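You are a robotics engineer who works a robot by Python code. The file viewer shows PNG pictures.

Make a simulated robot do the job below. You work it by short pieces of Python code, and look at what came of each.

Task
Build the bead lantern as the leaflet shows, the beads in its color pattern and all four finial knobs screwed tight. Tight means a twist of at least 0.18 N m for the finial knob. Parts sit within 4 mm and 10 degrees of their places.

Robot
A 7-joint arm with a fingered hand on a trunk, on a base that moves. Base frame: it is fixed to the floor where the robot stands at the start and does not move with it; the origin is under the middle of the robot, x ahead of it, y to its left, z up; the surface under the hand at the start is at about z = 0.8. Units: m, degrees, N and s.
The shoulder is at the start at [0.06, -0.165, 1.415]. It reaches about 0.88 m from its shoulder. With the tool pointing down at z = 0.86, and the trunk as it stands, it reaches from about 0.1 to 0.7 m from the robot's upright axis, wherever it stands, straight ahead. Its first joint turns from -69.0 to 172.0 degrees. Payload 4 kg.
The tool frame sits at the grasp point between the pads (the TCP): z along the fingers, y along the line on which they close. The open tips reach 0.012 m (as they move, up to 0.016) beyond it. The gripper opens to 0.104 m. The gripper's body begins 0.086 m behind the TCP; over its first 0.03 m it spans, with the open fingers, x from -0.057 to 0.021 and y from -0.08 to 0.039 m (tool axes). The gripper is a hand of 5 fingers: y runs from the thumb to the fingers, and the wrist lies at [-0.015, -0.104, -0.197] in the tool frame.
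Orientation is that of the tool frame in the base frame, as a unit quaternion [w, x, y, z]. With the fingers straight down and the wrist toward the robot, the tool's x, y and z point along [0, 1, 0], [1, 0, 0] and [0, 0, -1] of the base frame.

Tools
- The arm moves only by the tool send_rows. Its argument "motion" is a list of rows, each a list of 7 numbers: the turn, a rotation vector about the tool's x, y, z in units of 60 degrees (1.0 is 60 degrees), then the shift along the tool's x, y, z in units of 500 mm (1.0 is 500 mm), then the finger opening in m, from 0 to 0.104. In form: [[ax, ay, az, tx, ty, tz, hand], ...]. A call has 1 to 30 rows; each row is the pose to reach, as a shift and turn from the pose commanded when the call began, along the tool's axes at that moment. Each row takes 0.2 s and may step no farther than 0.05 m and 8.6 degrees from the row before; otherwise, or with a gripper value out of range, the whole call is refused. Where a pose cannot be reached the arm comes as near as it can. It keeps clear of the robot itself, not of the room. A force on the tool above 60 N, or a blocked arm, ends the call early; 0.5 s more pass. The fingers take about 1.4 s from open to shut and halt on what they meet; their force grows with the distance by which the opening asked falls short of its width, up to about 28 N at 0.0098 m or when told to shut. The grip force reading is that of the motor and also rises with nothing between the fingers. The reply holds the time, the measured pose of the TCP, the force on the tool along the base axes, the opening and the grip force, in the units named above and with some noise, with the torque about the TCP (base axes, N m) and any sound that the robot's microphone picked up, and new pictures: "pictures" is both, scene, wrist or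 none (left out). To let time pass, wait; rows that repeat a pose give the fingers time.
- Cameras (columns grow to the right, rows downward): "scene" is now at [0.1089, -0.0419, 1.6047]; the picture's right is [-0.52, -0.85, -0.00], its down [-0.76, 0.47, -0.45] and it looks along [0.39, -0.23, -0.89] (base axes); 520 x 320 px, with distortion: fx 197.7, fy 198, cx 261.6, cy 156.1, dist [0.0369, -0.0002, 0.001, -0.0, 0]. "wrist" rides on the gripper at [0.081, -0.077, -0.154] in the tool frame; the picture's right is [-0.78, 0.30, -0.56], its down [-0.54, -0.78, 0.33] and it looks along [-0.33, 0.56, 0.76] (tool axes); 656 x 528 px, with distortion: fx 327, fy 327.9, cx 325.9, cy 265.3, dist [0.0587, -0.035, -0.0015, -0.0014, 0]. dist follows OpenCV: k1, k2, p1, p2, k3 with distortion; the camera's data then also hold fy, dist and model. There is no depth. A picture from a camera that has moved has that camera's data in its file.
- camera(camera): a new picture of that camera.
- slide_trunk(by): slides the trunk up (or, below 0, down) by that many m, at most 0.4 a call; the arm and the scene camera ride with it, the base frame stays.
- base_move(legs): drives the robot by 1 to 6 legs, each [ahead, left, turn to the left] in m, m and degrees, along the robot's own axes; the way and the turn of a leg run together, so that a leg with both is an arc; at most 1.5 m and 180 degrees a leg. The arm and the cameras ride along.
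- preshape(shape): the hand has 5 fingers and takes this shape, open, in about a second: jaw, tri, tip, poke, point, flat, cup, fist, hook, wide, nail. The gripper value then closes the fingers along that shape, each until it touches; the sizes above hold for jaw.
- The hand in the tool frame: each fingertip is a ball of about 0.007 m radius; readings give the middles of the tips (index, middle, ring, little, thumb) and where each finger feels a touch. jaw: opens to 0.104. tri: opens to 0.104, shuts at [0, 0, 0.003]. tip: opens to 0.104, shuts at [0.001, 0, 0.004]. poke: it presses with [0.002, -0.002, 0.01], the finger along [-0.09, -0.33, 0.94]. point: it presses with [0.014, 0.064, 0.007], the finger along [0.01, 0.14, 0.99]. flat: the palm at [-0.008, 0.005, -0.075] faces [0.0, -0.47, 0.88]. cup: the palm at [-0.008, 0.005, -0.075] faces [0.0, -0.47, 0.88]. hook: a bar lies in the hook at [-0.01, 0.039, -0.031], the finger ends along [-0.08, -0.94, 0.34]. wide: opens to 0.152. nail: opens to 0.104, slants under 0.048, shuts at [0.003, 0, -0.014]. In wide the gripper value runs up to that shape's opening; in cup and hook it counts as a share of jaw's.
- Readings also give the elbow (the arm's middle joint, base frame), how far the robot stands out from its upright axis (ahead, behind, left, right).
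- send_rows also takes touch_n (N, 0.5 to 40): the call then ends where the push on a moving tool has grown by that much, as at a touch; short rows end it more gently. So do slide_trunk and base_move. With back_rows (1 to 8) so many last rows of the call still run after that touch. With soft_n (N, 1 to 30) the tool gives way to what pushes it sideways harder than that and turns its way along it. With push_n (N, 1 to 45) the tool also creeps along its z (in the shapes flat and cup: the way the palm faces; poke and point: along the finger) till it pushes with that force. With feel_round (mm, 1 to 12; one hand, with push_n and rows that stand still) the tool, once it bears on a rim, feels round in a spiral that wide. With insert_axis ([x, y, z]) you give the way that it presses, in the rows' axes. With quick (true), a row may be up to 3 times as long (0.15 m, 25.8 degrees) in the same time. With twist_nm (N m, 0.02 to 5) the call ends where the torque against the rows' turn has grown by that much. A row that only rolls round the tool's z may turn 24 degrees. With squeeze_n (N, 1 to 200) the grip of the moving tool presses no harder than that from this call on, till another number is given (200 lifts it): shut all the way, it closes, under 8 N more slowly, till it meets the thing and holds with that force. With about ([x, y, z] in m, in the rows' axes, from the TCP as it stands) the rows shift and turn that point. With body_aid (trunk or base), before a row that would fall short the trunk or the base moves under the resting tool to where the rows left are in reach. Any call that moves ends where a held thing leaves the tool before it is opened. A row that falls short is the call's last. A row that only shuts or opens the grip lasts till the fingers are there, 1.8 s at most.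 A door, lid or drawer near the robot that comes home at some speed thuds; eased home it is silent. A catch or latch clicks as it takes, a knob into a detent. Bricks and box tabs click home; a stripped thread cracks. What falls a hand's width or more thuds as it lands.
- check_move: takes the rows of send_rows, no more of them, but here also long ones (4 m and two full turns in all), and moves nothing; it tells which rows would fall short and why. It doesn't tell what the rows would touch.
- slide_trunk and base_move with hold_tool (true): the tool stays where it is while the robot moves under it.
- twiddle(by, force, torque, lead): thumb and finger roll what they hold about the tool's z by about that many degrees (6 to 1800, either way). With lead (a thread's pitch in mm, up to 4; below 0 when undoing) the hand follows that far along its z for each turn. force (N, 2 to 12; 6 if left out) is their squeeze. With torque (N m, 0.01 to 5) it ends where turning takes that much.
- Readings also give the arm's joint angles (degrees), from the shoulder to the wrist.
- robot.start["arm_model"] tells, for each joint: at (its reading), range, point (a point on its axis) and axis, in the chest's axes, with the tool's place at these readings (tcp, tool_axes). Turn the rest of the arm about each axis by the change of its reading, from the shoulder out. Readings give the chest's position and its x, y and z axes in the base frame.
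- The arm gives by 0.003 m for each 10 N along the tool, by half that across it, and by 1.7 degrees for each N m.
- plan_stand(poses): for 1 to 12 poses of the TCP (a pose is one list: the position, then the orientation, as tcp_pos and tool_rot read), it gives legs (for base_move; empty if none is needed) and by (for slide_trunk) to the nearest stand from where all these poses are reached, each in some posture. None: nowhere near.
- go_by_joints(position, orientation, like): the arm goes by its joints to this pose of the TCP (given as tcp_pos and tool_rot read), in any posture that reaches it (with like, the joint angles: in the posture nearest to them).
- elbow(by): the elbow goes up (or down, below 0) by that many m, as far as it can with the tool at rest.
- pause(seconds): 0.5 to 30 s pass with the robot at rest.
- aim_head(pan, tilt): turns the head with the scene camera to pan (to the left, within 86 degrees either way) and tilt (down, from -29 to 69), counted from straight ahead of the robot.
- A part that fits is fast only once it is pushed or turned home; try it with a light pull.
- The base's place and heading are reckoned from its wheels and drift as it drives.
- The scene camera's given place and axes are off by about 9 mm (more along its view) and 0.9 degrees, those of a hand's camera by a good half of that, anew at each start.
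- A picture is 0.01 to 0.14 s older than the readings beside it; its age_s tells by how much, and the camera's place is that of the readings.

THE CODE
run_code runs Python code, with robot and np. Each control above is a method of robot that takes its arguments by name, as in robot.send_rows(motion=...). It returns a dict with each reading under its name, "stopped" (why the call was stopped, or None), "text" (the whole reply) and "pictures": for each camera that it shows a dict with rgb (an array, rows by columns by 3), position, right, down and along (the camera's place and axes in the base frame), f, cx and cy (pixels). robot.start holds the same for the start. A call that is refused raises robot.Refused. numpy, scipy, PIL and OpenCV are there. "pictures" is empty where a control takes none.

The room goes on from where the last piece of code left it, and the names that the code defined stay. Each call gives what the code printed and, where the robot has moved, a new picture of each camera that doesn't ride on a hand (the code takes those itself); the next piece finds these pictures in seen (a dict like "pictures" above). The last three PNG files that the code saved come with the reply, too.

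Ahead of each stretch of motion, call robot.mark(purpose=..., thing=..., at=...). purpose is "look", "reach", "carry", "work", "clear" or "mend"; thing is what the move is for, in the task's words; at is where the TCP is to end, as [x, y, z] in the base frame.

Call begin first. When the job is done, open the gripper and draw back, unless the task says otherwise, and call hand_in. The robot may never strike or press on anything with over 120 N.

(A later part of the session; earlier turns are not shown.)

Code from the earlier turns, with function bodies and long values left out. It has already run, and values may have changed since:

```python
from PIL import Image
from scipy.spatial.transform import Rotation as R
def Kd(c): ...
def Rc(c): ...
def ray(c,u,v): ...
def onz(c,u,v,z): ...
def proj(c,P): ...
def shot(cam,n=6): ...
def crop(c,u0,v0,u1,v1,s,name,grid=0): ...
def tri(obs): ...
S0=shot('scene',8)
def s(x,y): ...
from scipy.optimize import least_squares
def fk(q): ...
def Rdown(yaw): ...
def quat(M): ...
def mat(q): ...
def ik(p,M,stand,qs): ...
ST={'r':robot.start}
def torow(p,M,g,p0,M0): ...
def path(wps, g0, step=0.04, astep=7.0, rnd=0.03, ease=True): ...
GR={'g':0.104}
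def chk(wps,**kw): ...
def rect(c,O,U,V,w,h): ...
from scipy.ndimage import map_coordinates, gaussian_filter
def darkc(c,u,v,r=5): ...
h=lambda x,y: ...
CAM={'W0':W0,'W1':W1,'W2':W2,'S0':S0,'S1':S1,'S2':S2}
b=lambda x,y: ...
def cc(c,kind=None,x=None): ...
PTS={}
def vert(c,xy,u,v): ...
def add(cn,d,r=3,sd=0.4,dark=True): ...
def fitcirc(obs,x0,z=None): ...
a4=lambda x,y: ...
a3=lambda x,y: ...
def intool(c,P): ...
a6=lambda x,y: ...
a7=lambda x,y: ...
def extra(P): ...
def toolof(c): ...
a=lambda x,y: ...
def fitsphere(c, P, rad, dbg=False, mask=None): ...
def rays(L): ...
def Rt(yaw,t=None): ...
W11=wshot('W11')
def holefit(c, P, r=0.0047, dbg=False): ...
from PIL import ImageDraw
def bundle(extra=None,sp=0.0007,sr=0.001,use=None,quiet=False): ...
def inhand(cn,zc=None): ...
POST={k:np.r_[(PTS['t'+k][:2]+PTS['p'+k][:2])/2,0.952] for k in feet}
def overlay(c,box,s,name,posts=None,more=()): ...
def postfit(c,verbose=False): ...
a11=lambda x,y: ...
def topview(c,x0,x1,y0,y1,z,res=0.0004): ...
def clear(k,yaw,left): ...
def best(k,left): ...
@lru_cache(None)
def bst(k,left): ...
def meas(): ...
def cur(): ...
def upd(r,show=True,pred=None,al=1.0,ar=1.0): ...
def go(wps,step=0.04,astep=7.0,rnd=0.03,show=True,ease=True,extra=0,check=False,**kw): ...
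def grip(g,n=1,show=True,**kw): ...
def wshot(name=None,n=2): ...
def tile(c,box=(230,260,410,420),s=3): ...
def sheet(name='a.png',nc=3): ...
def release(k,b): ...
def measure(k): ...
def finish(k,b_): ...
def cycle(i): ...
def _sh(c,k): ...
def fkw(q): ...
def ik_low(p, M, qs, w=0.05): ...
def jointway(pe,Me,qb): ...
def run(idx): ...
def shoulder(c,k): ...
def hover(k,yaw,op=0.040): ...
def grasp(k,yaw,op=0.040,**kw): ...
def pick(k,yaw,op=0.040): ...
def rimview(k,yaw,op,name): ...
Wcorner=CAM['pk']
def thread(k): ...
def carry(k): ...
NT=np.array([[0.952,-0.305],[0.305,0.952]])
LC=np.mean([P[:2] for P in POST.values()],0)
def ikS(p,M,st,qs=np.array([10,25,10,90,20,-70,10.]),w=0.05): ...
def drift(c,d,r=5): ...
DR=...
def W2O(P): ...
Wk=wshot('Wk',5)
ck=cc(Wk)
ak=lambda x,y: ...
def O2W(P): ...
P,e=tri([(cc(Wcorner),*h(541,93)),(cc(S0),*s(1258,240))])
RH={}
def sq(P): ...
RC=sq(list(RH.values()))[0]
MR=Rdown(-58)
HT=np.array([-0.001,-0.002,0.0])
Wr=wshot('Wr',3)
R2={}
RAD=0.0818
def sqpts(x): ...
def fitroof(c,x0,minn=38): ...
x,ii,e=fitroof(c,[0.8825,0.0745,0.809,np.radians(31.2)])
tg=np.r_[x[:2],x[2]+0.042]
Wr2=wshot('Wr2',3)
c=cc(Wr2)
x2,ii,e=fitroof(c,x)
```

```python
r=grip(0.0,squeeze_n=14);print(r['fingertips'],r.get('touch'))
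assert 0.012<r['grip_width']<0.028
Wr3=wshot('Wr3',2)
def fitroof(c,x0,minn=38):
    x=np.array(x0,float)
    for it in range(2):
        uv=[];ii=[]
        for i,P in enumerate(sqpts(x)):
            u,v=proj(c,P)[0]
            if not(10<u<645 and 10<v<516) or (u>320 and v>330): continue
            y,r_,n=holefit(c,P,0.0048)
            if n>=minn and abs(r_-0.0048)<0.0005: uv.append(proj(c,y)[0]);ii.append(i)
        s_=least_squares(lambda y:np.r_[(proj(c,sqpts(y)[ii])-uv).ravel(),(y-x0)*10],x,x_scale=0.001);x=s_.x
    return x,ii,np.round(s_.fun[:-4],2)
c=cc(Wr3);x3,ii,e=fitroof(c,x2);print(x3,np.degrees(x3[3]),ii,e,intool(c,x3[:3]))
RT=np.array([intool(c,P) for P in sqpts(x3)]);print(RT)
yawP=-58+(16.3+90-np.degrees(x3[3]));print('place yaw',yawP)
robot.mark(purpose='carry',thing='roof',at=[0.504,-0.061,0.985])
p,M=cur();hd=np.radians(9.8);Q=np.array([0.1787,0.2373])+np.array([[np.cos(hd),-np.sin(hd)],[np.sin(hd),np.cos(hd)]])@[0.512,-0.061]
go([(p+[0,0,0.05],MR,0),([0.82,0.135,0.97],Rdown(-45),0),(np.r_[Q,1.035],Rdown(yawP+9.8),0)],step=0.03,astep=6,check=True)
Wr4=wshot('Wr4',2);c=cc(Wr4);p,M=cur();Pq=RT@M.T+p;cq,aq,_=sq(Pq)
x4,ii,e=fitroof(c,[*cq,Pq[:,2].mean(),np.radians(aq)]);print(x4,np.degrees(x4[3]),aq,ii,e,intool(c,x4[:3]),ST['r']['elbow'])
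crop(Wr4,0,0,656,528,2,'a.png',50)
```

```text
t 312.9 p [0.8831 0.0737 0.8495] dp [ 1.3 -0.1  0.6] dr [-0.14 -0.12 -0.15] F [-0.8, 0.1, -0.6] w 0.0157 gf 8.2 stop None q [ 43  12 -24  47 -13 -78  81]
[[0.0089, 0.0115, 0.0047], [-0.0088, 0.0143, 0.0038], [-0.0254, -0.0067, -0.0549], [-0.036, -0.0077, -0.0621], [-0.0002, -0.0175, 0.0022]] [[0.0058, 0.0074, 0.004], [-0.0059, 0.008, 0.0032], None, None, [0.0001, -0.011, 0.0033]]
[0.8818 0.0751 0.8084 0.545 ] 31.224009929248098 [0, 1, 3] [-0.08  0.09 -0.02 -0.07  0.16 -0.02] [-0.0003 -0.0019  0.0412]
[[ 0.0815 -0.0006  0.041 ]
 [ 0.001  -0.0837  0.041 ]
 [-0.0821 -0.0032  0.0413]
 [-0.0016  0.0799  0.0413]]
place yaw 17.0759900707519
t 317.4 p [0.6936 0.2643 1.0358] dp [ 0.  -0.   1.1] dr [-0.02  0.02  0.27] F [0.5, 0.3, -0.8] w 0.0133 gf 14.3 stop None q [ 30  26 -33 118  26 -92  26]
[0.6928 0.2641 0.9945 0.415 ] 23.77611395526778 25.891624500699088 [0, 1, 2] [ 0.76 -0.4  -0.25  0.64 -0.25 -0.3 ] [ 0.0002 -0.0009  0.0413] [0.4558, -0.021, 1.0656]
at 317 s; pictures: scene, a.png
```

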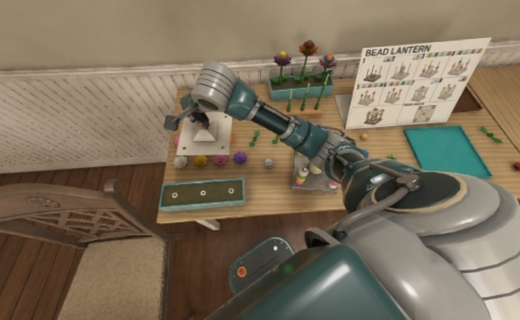

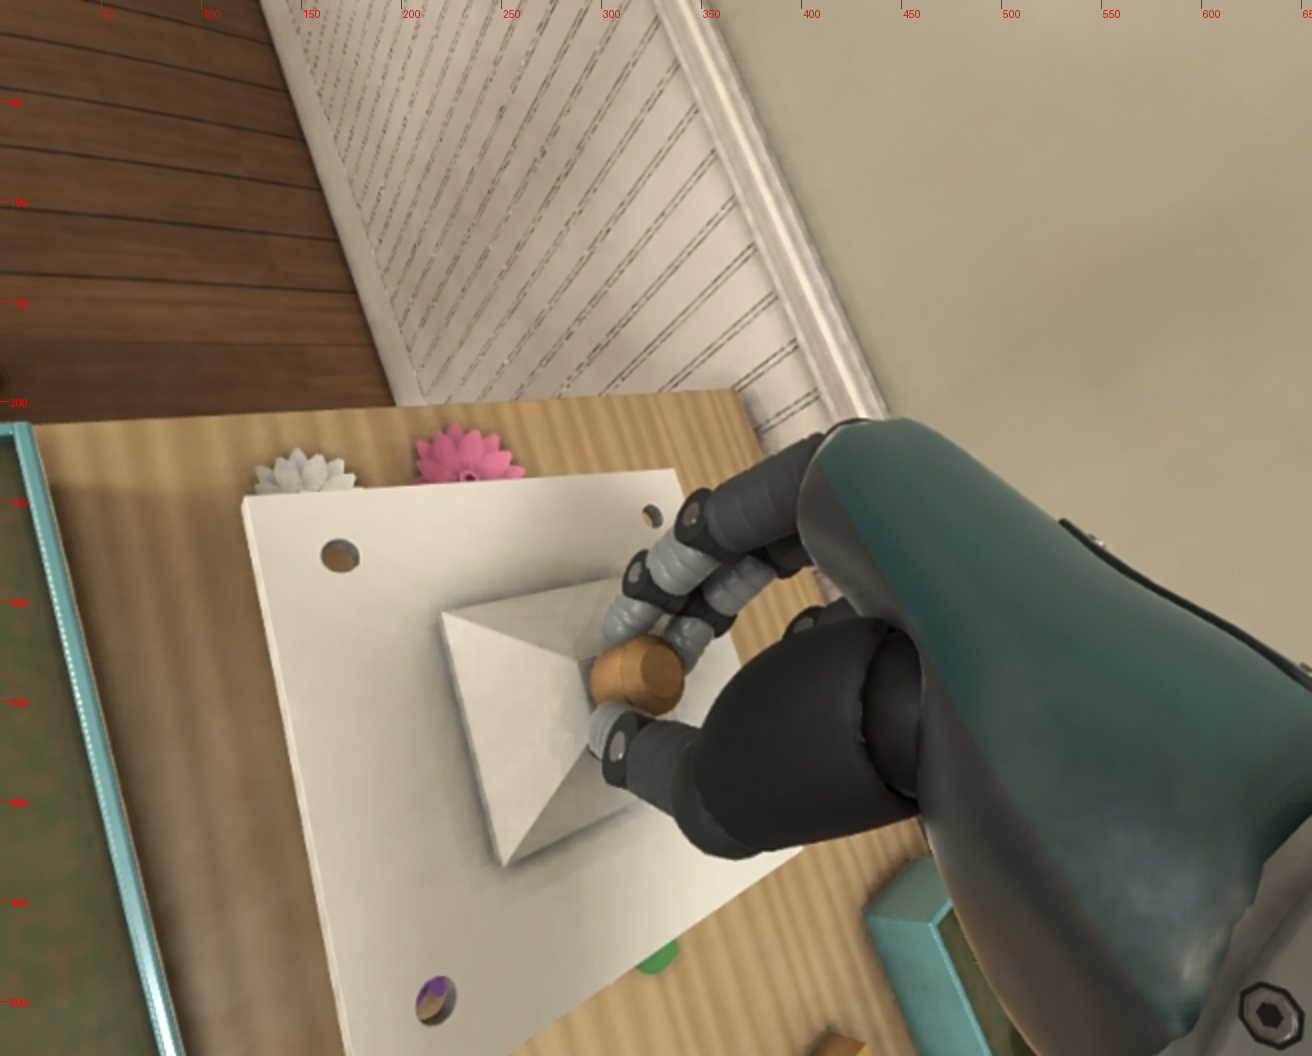

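```python
def leg(x,y,hdg):
    x0,y0,h0=ST['r']['robot x, y, heading'];th=np.radians(hdg-h0);a_=np.radians(h0)
    d=np.array([[np.cos(a_),np.sin(a_)],[-np.sin(a_),np.cos(a_)]])@[x-x0,y-y0]
    V=np.array([[np.sin(th),np.cos(th)-1],[1-np.cos(th),np.sin(th)]])/th if abs(th)>1e-4 else np.eye(2)
    v=np.linalg.solve(V,d);return [float(v[0]),float(v[1]),float(hdg-h0)]
L=leg(-0.005,0,0);print(L)
r=upd(robot.base_move(legs=[L]));print(r['robot x, y, heading'],r['grip_width'])
Wr5=wshot('Wr5',5);crop(Wr5,0,0,656,528,2,'a.png',50)
```

```text
[-0.20346480355068733, -0.22137408236545109, -9.7]
t 319.9 p [ 0.5034 -0.0596  1.0368] dp [-190.2 -323.9    1. ] dr [-0.07 -0.06  9.77] F [-0.3, 0.1, -1.9] w 0.0131 gf 14.0 stop None q [ 30  26 -32 118  26 -92  26]
[-0.0165, -0.0011, 0.4] 0.0131
at 320 s; pictures: scene, a.png
```

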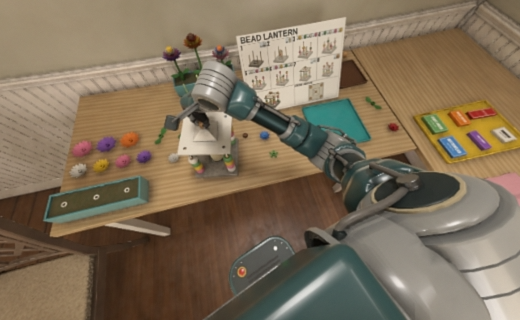

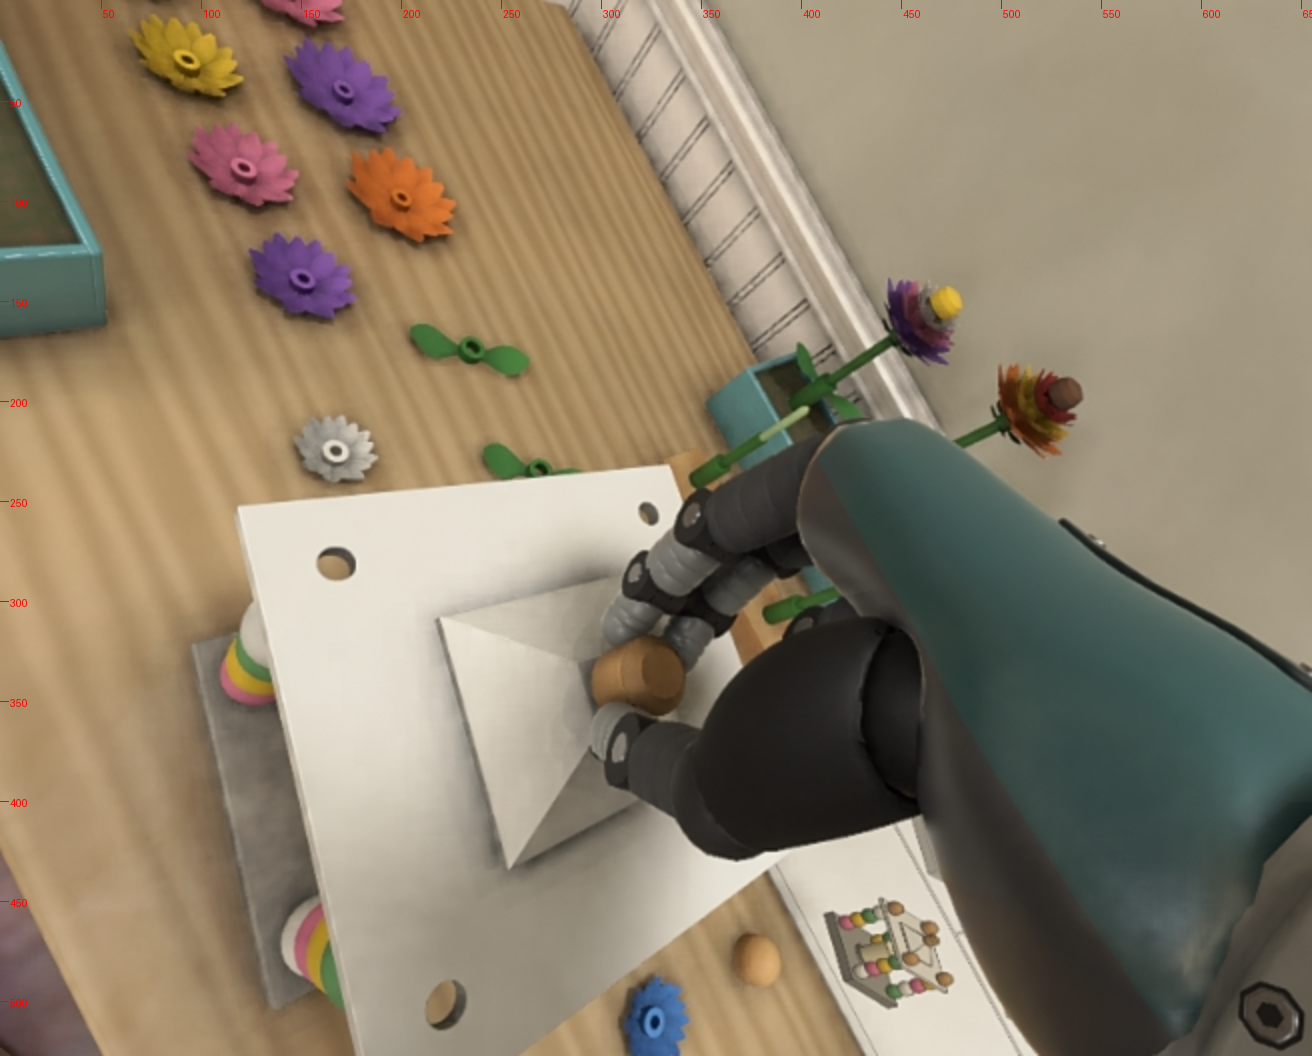

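```python
def holeuv(c,P,r=0.0048):
    # edge of a hole in a bright plate: outermost strong fall in brightness
    g=gaussian_filter(c['rgb'].astype(float).min(2),0.5);x=np.array(P,float)
    th=np.linspace(0,2*np.pi,60,endpoint=False);D=np.stack([np.cos(th),np.sin(th),0*th],1)
    def samp(Q):
        uv=proj(c,Q.reshape(-1,3));return map_coordinates(g,[uv[:,1],uv[:,0]],order=1,mode='nearest').reshape(Q.shape[:-1])
    G=np.array([[i,j,0] for i in np.arange(-.006,.0061,.0005) for j in np.arange(-.006,.0061,.0005)])
    o=samp(x+G[:,None]+D*(r+0.0012));i_=samp(x+G[:,None]+D*(r-0.0010));x=x+G[np.percentile(o-i_,25,axis=1).argmax()]
    for it in range(3):
        rr=np.linspace(r-0.0013,r+0.0016,30);pr=samp(x+D[:,None]*rr[None,:,None]);gr=np.gradient(pr,axis=1)
        w=np.clip(gr-0.6*gr.max(1,keepdims=True),0,None);E=x+D*((w*rr).sum(1)/(w.sum(1)+1e-9))[:,None]
        s_=least_squares(lambda y:(np.hypot(E[:,0]-y[0],E[:,1]-y[1])-y[2])*1000,[x[0],x[1],r],loss='cauchy',f_scale=0.2,x_scale=0.001);x[:2]=s_.x[:2]
    return proj(c,x)[0],s_.x[2],int((np.abs(s_.fun)<0.35).sum())
RM=np.array([[RAD,0,0],[0,RAD,0],[-RAD,0,0],[0,-RAD,0]])
def roofpose(c,guess,verbose=True):
    # guess: hole places in the world, in the order of RT
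    p,M=c['tool'];uv=[];ii=[]
    for i in (0,1,3):
        u,r_,n=holeuv(c,guess[i])
        if verbose: print('  hole',i,np.round(u,1),round(r_,4),n)
        if n>=40: uv.append(u);ii.append(i)
    c0=RT.mean(0);piv=c0-[0,0,0.038]
    def pts(y): return ((RT-piv)@R.from_rotvec(y[:3]).as_matrix().T+piv+y[3:])@M.T+p
    s_=least_squares(lambda y:np.r_[(proj(c,pts(y)[ii])-uv).ravel()/0.2,y[3:]/0.0006,y[:2]/0.03],np.zeros(6),x_scale=0.001)
    H=pts(s_.x)
    if verbose: print('  in hand rot',np.round(np.degrees(s_.x[:3]),2),'shift',np.round(s_.x[3:]*1000,1),'res',np.round(s_.fun[:2*len(ii)]*0.2,2),'z',H[:,2])
    return H
for cn in ('Wr3','Wr4','Wr5'):
    c=cc(CAM[cn]);p,M=c['tool'];H=roofpose(c,RT@M.T+p);print(cn,sq(H)[:2])
c=cc(Wr5)
DR=drift(c,{'fW':h(336,451),'fV':h(302,278),'fP':h(243,167),'fO':h(402,198),'fY':h(186,60),'blue':h(655,1022)},4)
for k,uv in {'cFL':h(195,647),'cFR':h(277,1006)}.items(): print(k,PTS[k],(onz(c,*uv,PTS[k][2])-PTS[k])*1000)
print(W2O(np.r_[LC,0]))
crop(Wr5,80,280,240,528,5,'a.png',10)
```

```text
hole 0 [166.2 284. ] 0.0049 60
  hole 1 [222.8 504.6] 0.005 60
  hole 3 [323.7 256.5] 0.0048 60
  in hand rot [ 0.07  0.21 -0.01] shift [-0.1  0.   0. ] res [-0.04 -0.01  0.01 -0.01  0.03  0.02] z [0.8086 0.8085 0.8081 0.8082]
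Wr3 (array([0.8818, 0.0751]), np.float64(31.23791876040499))
  hole 0 [169.8 277.5] 0.0049 60
  hole 1 [217.8 499.9] 0.005 60
  hole 3 [325.9 257.8] 0.0049 59
  in hand rot [0.37 0.97 2.08] shift [-0.1  1.2  0.3] res [ 0.    0.03 -0.04  0.05  0.04 -0.06] z [0.9958 0.995  0.9928 0.9936]
Wr4 (array([0.6927, 0.2641]), np.float64(23.813960153328708))
  hole 0 [167.9 281.4] 0.005 60
  hole 1 [222.6 501.9] 0.0051 60
  hole 3 [323.9 256.3] 0.0048 60
  in hand rot [0.35 0.83 0.4 ] shift [-0.5  1.1  0.3] res [-0.07  0.   -0.01  0.03  0.08 -0.01] z [0.9965 0.9958 0.994  0.9947]
Wr5 (array([ 0.5026, -0.0601]), np.float64(15.72703593350424))
fW [-0.6  2. ]
fV [-0.9  1.9]
fP [-0.7  1.6]
fO [-3.5  0.6]
fY [-1.5  1. ]
blue [-0.6  1.4]
turn 0.061971758144549645
cFL [0.4723 0.0457 0.8245] [-0.9235  0.3516  0.    ]
cFR [ 0.3966 -0.0925  0.8209] [0.5577 0.925  0.    ]
[ 0.5028 -0.06    0.    ]
at 320 s; pictures: a.png
```

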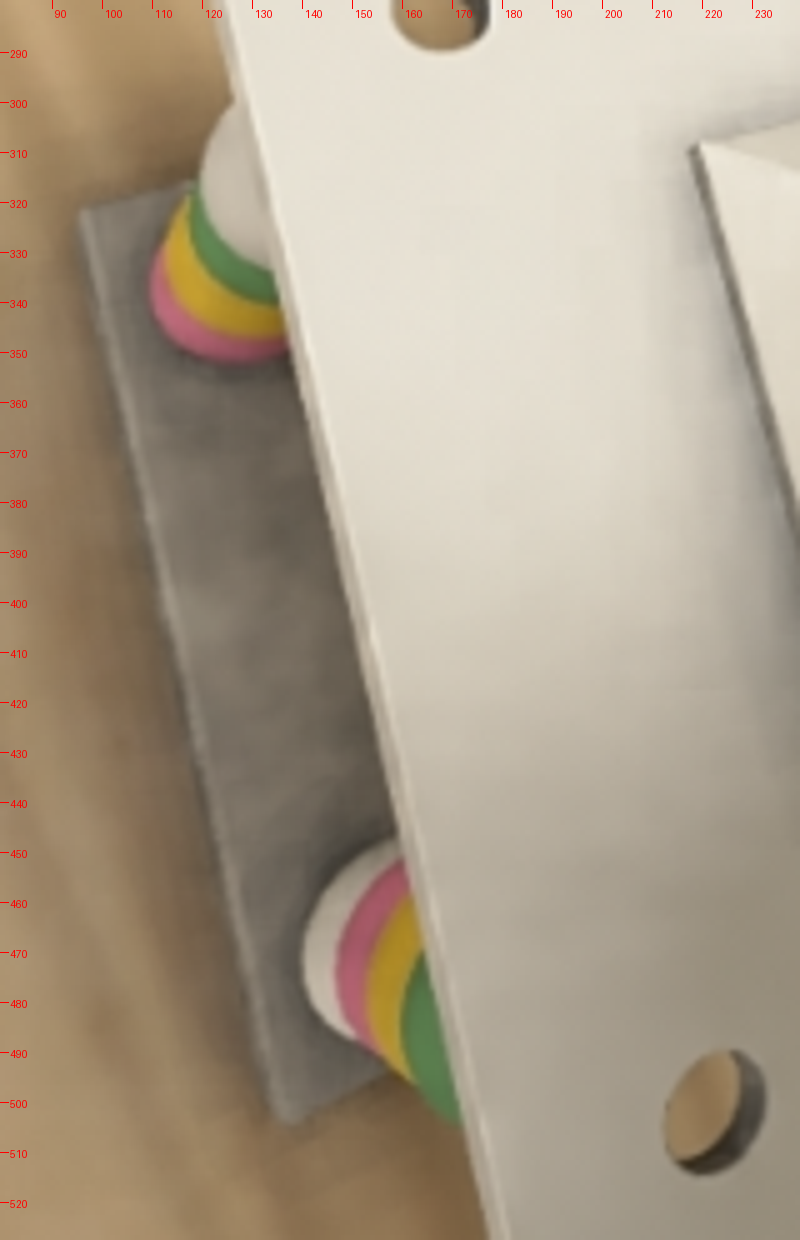

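```python
def align(H,cen,yaw,z):
    # tool pose that puts the holes H level at cen/yaw/z
    p,M=cur();c0=H.mean(0);nz=np.cross(H[0]-H[2],H[1]-H[3]);nz/=np.linalg.norm(nz)*np.sign(nz[2])
    Q=R.from_euler('z',yaw-sq(H)[1],degrees=True).as_matrix()@R.from_rotvec(np.cross(nz,[0,0,1.])).as_matrix()
    return np.r_[cen,z]+Q@(p-c0),Q@M
cen=LC+[-0.0005,0.0012];pt,Mt=align(H,cen,16.33,0.961);print(pt)
robot.mark(purpose='carry',thing='roof',at=[float(pt[0]),float(pt[1]),0.982])
go([(pt+[0,0,0.015],Mt,0),(pt,Mt,0)],step=0.008,rnd=0.004,touch_n=3)
def roofview(name):
    c=cc(wshot(name,5));p,M=c['tool'];H=roofpose(c,RT@M.T+p);print(sq(H)[:2])
    ims=[]
    for i in (0,1,3):
        u,v=np.round(proj(c,H[i])[0]).astype(int);v=min(v,503);im=Image.fromarray(c['rgb']).crop((u-25,v-25,u+25,v+25)).resize((500,500),Image.BICUBIC);d=ImageDraw.Draw(im)
        th=np.linspace(0,2*np.pi,40);D=np.stack([np.cos(th),np.sin(th),0*th],1)
        for P,r_,col in ((H[i],0.0048,(0,0,255)),(np.r_[H[i][:2],0.952],0.0023,(255,0,0))): d.line([((a_-u+25.5)*10,(b_-v+25.5)*10) for a_,b_ in proj(c,P+D*r_)],fill=col)
        ims.append(np.array(im))
    Image.fromarray(np.hstack(ims)).save('a.png');return c,H
c,H=roofview('Wr6');crop(CAM['Wr6'],60,200,400,528,3,'b.png',50)
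```

```text
[ 0.5038 -0.059   1.0025]
t 321.9 p [ 0.5036 -0.0589  1.0023] dp [-0.7  0.4 -0.4] dr [ 0.06 -0.14  0.02] F [-1.4, -0.2, -0.7] w 0.0131 gf 14.8 stop None q [ 27  26 -34 116  23 -86  26]
  hole 0 [167.7 281.3] 0.0049 60
  hole 1 [222.8 502. ] 0.005 60
  hole 3 [323.8 256.2] 0.0048 60
  in hand rot [0.44 0.86 0.34] shift [-0.4  1.2  0.2] res [-0.04  0.02 -0.03  0.04  0.07 -0.03] z [0.9609 0.9611 0.961  0.9608]
(array([ 0.5032, -0.0599]), np.float64(16.376956128586674))
at 322 s; pictures: scene, a.png, b.png
```

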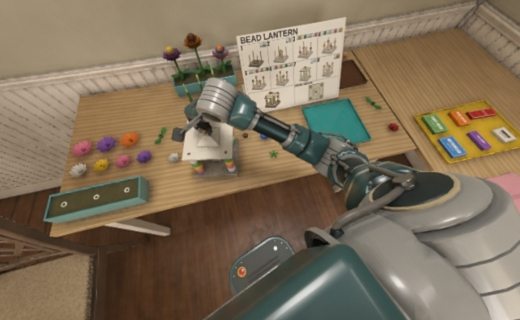

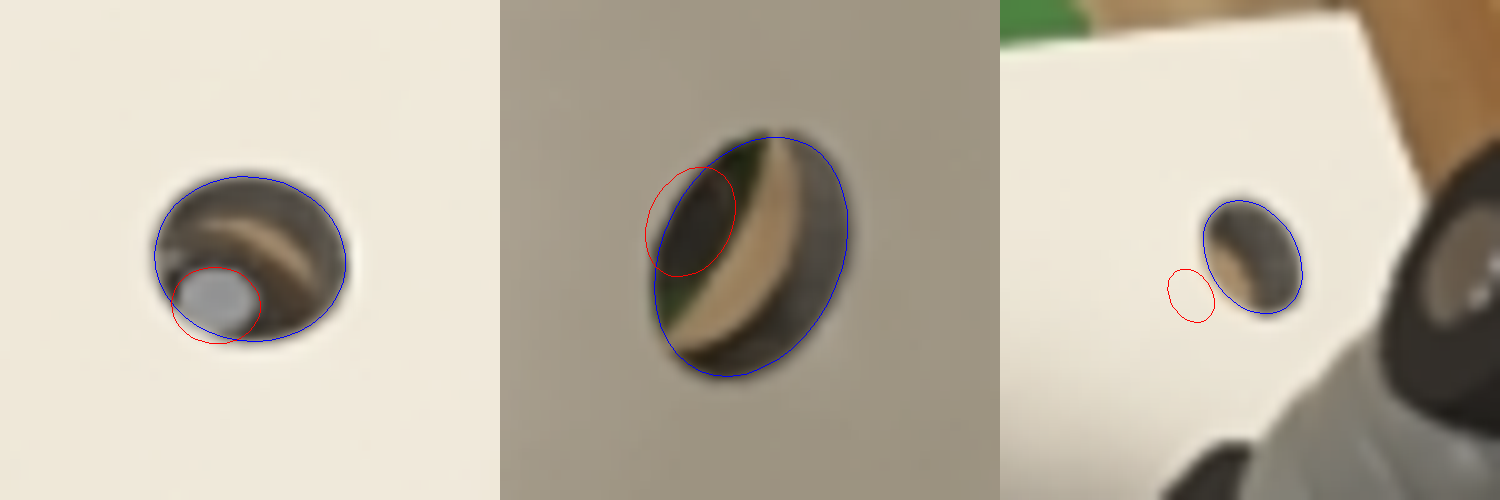

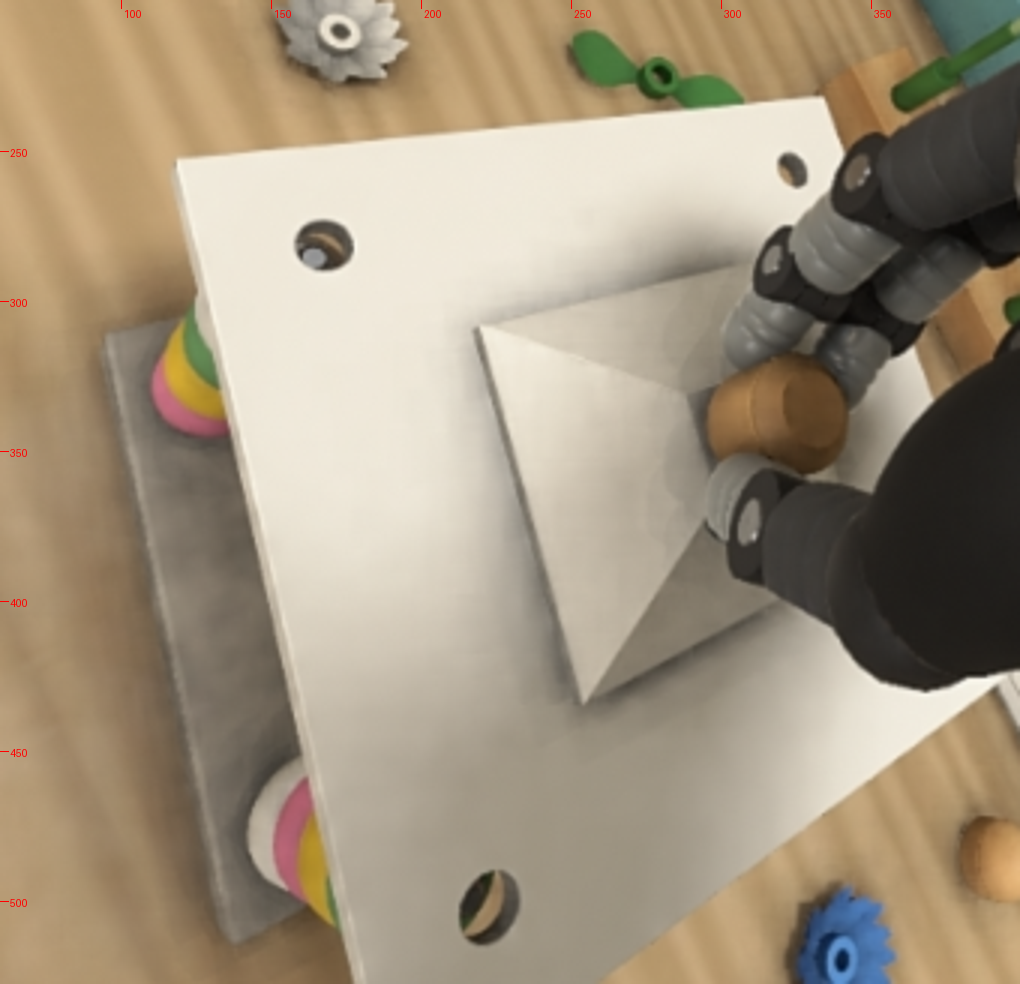

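```python
p,M=cur()
r=go([(p-[0,0,0.028],M,0)],step=0.003,ease=False,touch_n=4);print(r['moment'])
c,H=roofview('Wr7');crop(CAM['Wr7'],60,200,400,528,3,'b.png',50)
```

```text
t 324.4 p [ 0.5044 -0.0594  0.9809] dp [ 0.8 -0.5  6.5] dr [ 0.16 -0.11  0.13] F [0.0, 0.2, -1.4] w 0.011 gf 14.1 stop stopped in row 10: the force on the tool changed by as much as was ask q [ 25  26 -35 114  21 -83  25]
[-0.05, -0.02, -0.04]
  hole 0 [167.1 279.5] 0.0051 50
  hole 1 [232.8 503.3] 0.0043 30
  hole 3 [324.1 254.3] 0.005 47
  in hand rot [-0.7   1.97  0.16] shift [-0.3  0.8  0. ] res [-0.07  0.01  0.06  0.03] z [0.9412 0.9383 0.9382 0.941 ]
(array([ 0.504 , -0.0595]), np.float64(16.532018389915265))
at 324 s; pictures: scene, a.png, b.png
```

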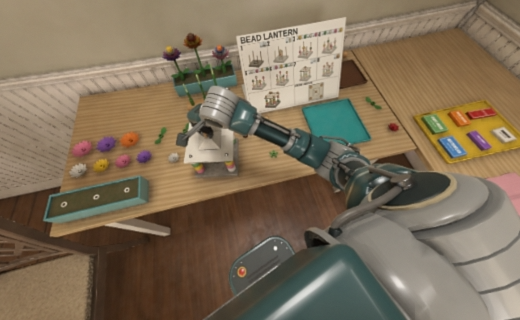

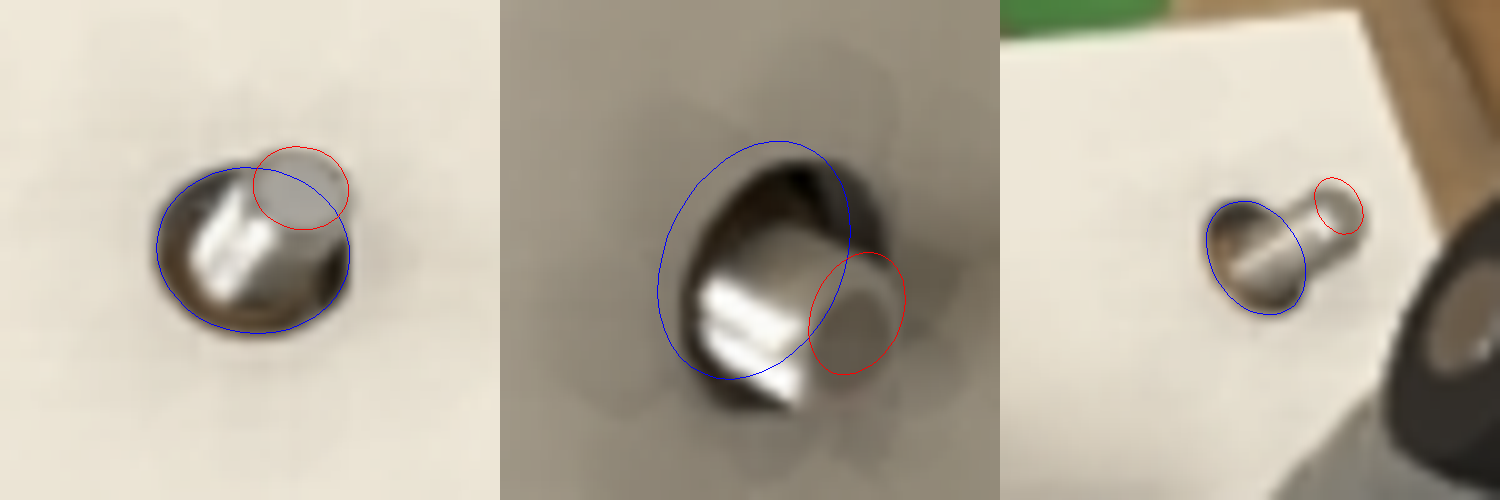

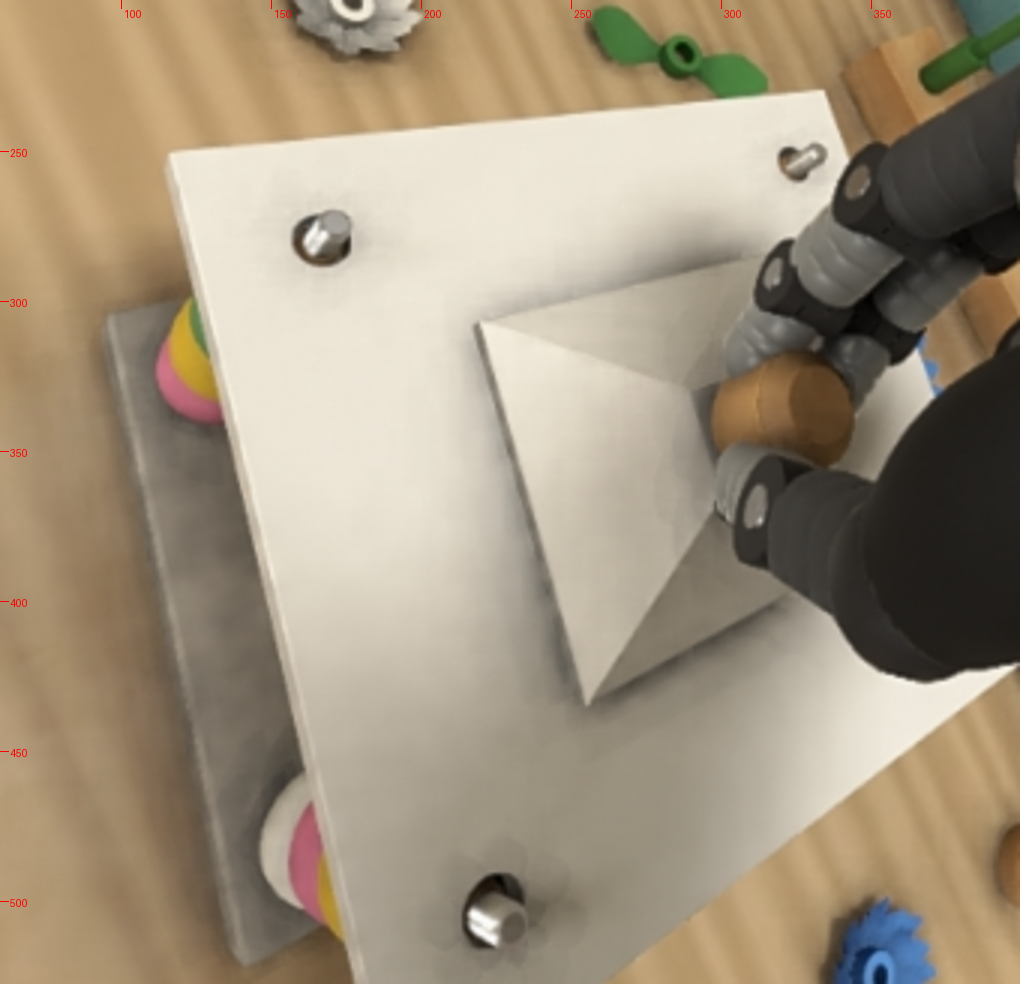

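```python
p,M=cur();robot.mark(purpose='clear',thing='roof',at=[float(p[0]),float(p[1]-0.04),1.04])
grip(0.04)
go([(np.r_[p[:2],1.025],M,0.042),([0.515,-0.13,1.04],Rdown(5),0.05)],rnd=0.02,step=0.035,check=True)
Wt=wshot('Wt',5)
KA=W2O(PTS['kA']);KB=W2O(PTS['kB'])
robot.mark(purpose='reach',thing='finial knob',at=[float(KA[0]),float(KA[1]),0.822])
upd(robot.preshape(shape='tip'),al=0.3,ar=0.3);GR['g']=0.104
MK=Rdown(-25)
go([([0.535,-0.27,1.0],Rdown(-15),0.06),(np.r_[KA[:2],0.92],MK,0.042),(np.r_[KA[:2],0.868],MK,0.042)],check=True)
WA=wshot('WA',4)
crop(Wt,0,150,400,528,3,'a.png',50);crop(WA,220,270,380,430,8,'b.png',10)
```

```text
t 326.1 p [ 0.5044 -0.0594  0.9809] dp [ 0.1 -0.   0.2] dr [ 0.05 -0.11 -0.01] F [-0.2, 0.7, 0.8] w 0.0387 gf 0.0 stop None q [ 25  26 -35 114  22 -83  25]
t 328.1 p [ 0.5144 -0.1298  1.0393] dp [-1.7  0.5 -2. ] dr [-0.22  0.24 -0.28] F [-0.2, -0.7, 0.0] w 0.0488 gf 0.0 stop None q [ 27  31 -26 118  25 -92  31]
t 329.0 p [ 0.514  -0.1297  1.0388] dp [-1.2  0.3 -1.5] dr [-0.14  0.16 -0.18] F [0.7, 0.2, -0.3] w 0.0973 gf 0.1 stop None q [ 27  31 -26 118  25 -92  31]
t 333.2 p [ 0.5591 -0.3178  0.8673] dp [-0.1 -0.4 -1. ] dr [ 0.07  0.03 -0.02] F [0.3, 1.2, 0.3] w 0.0424 gf 0.1 stop None q [ 15  33 -16  89  12 -66  42]
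at 333 s; pictures: scene, a.png, b.png
```

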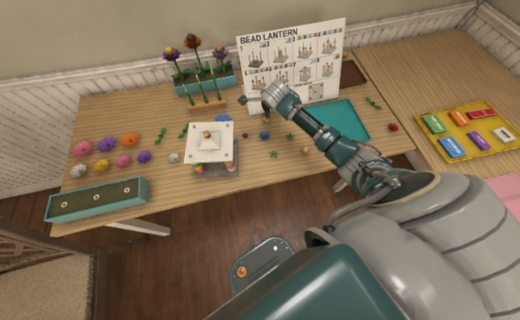

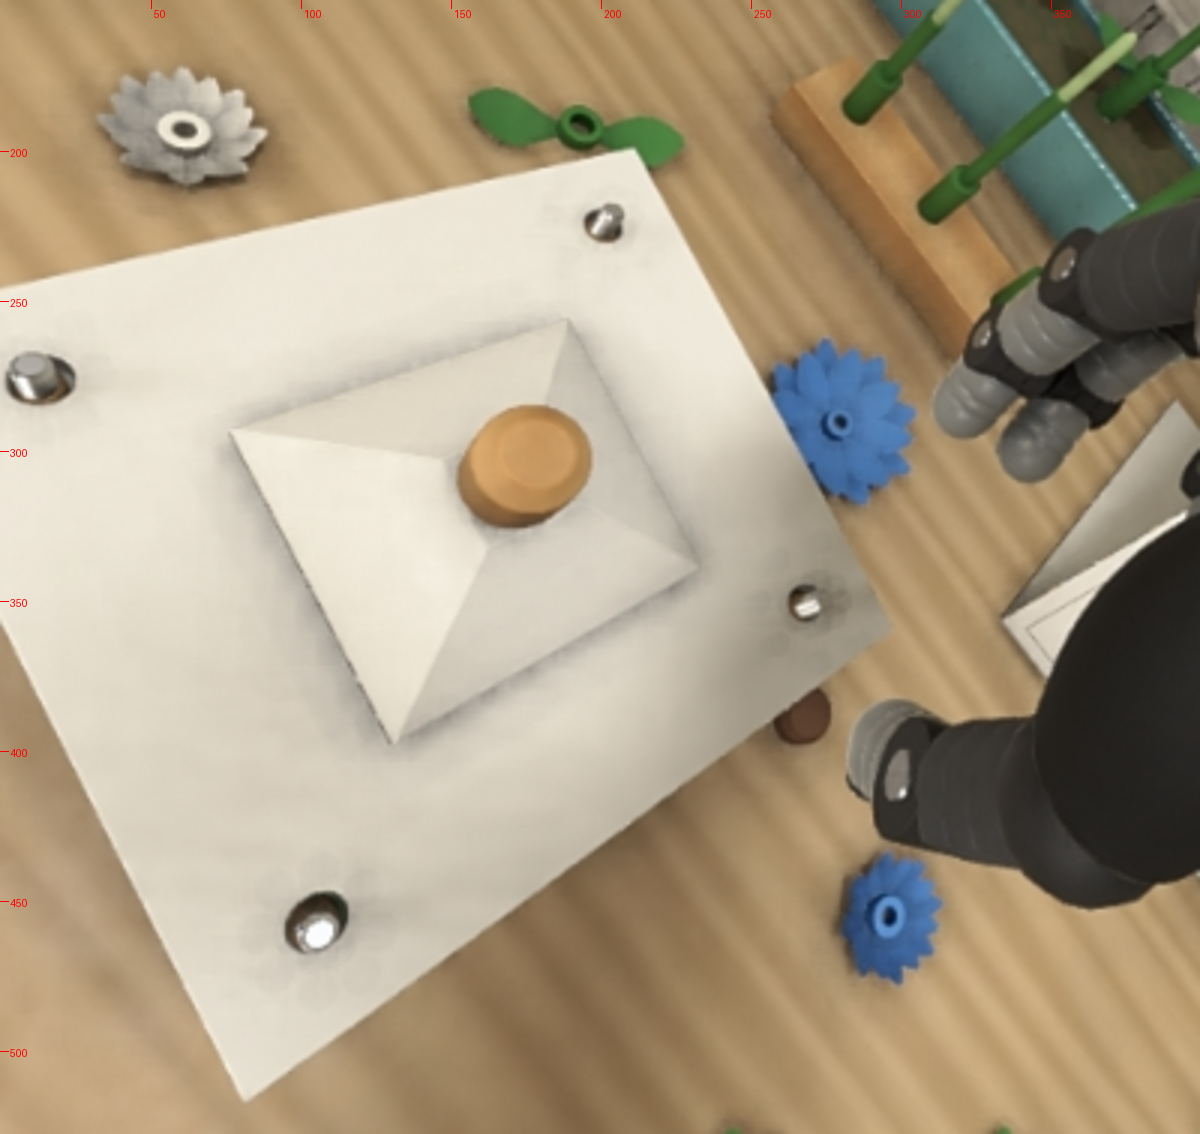

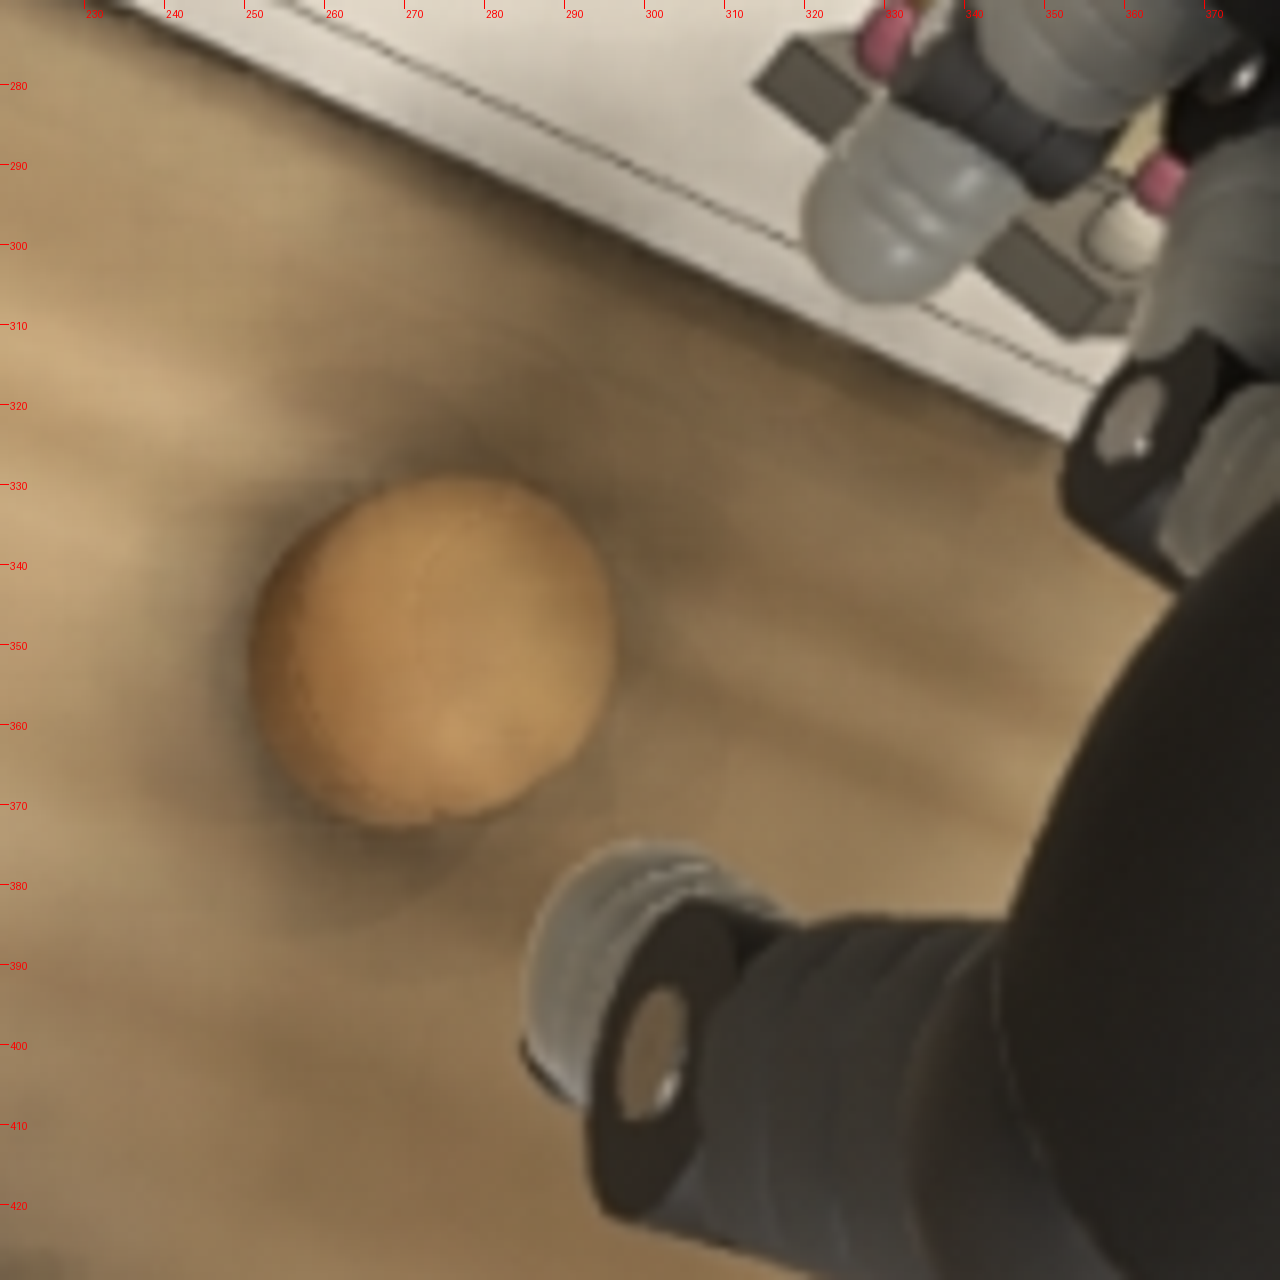

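```python
ims=[]
for c,(u,v) in ((Wcorner,(270,46)),(W11,(247,128)),(W11,(122,325))):
    ims.append(np.array(Image.fromarray(c['rgb']).crop((u-32,v-32,u+32,v+32)).resize((512,512),Image.BICUBIC)))
    d=ray(cc(c),u,v);print(np.degrees(np.arcsin(-d[2])))
ims2=[]
for c,(u,v) in ((Wcorner,(32,32)),(Wk,(475,153)),(Wr,(570,228))):
    ims2.append(np.array(Image.fromarray(c['rgb']).crop((u-32,v-32,u+32,v+32)).resize((512,512),Image.BICUBIC)))
Image.fromarray(np.vstack([np.hstack(ims),np.hstack(ims2)])).save('a.png')
```

```text
28.788474281825597
40.265197979421785
71.30723090318145
at 333 s; pictures: a.png
```

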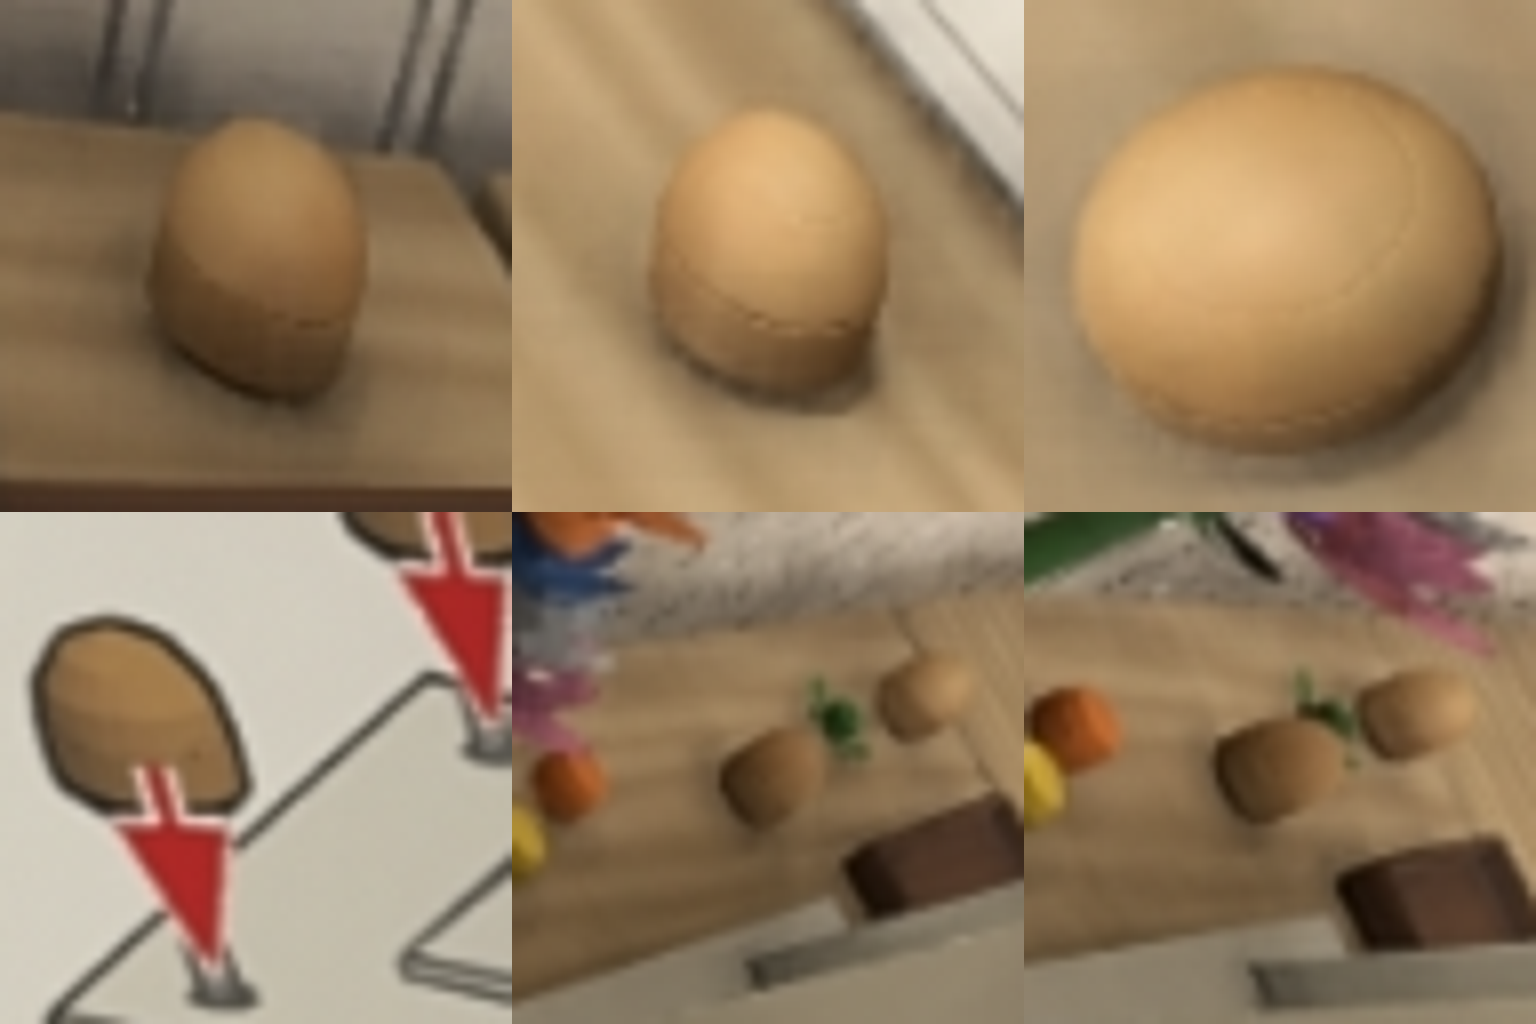

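```python
TH=np.linspace(0,2*np.pi,48,endpoint=False)
def knobpts(sh):
    rb,hs,rs,hd=sh;prof=[(rb,0),(rs,hs)]+[(rs*np.cos(a_),hs+hd*np.sin(a_)) for a_ in np.linspace(0.15,1.5,10)]
    return np.array([[r_*np.cos(t_),r_*np.sin(t_),z] for r_,z in prof for t_ in TH])
ND=np.stack([np.cos(np.linspace(0,2*np.pi,60,endpoint=False)),np.sin(np.linspace(0,2*np.pi,60,endpoint=False))],1)
def support(c,Q):
    uv=proj(c,Q);d=uv@ND.T;return d.max(0),uv[d.argmax(0)]
def edges(c,Q,wd,mask=None):
    im=gaussian_filter(c['rgb'].astype(float),(0.6,0.6,0));lg=np.log(im+10);lum=lg.mean(2,keepdims=True);ft=np.concatenate([lum,(lg-lum)*3],2)
    s_,uv=support(c,Q);t_=np.linspace(-wd,wd,41);out=np.full(60,np.nan)
    for i in range(60):
        if mask is not None and mask(uv[i]): continue
        q=uv[i]+t_[:,None]*ND[i];pr=np.stack([map_coordinates(ft[...,j],[q[:,1],q[:,0]],order=1,mode='nearest') for j in range(3)],1)
        g=np.linalg.norm(np.gradient(gaussian_filter(pr,(2,0)),axis=0),axis=1);j=g.argmax()
        if 1<j<39: out[i]=s_[i]+t_[j]
    return out
ZT=0.802
views=[(cc(W11),PTS['kA'][:2]),(cc(W11),PTS['kB'][:2]),(cc(Wcorner),np.array([0.697,-0.883])),(cc(WA),onz(cc(WA),273,351,0.816)[:2])]
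views=[(c,onz(c,*uv,0.817)[:2]) for (c,_),uv in zip(views,[(247,128),(122,325),(270,46),(273,351)])]
y=np.r_[0.0125,0.015,0.0138,0.016,np.concatenate([v[1] for v in views])]
for wd in (4,2.5,2):
    E=[edges(c,knobpts(y[:4])+[*y[4+2*i:6+2*i],ZT],wd) for i,(c,_) in enumerate(views)]
    def f(y):
        K=knobpts(y[:4]);return np.nan_to_num(np.concatenate([support(c,K+[*y[4+2*i:6+2*i],ZT])[0]-E[i] for i,(c,_) in enumerate(views)]))
    s_=least_squares(f,y,loss='cauchy',f_scale=0.4,x_scale=0.001);y=s_.x
print(y,(np.abs(s_.fun)<0.5).reshape(4,-1).sum(1));KSH=y[:4].copy()
def drawknob(c,Q,s=8,hw=32):
    _,uv=support(c,Q);u,v=np.round(uv.mean(0)).astype(int);im=Image.fromarray(c['rgb']).crop((u-hw,v-hw,u+hw,v+hw)).resize((2*hw*s,2*hw*s),Image.BICUBIC);d=ImageDraw.Draw(im)
    d.line([((a_-u+hw+.5)*s,(b_-v+hw+.5)*s) for a_,b_ in list(uv)+[uv[0]]],fill=(0,0,255));return np.array(im)
ims=[drawknob(c,knobpts(KSH)+[*y[4+2*i:6+2*i],ZT]) for i,(c,_) in enumerate(views)]
Image.fromarray(np.vstack([np.hstack(ims[:2]),np.hstack(ims[2:])])).save('a.png');print(KA)
```

```text
[ 0.0134  0.0111  0.0139  0.0155  0.5591 -0.3196  0.3506 -0.3792  0.6961 -0.8819  0.5601 -0.3168] [38 50 52 48]
[ 0.5592 -0.3175  0.8119]
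at 333 s; pictures: a.png
```

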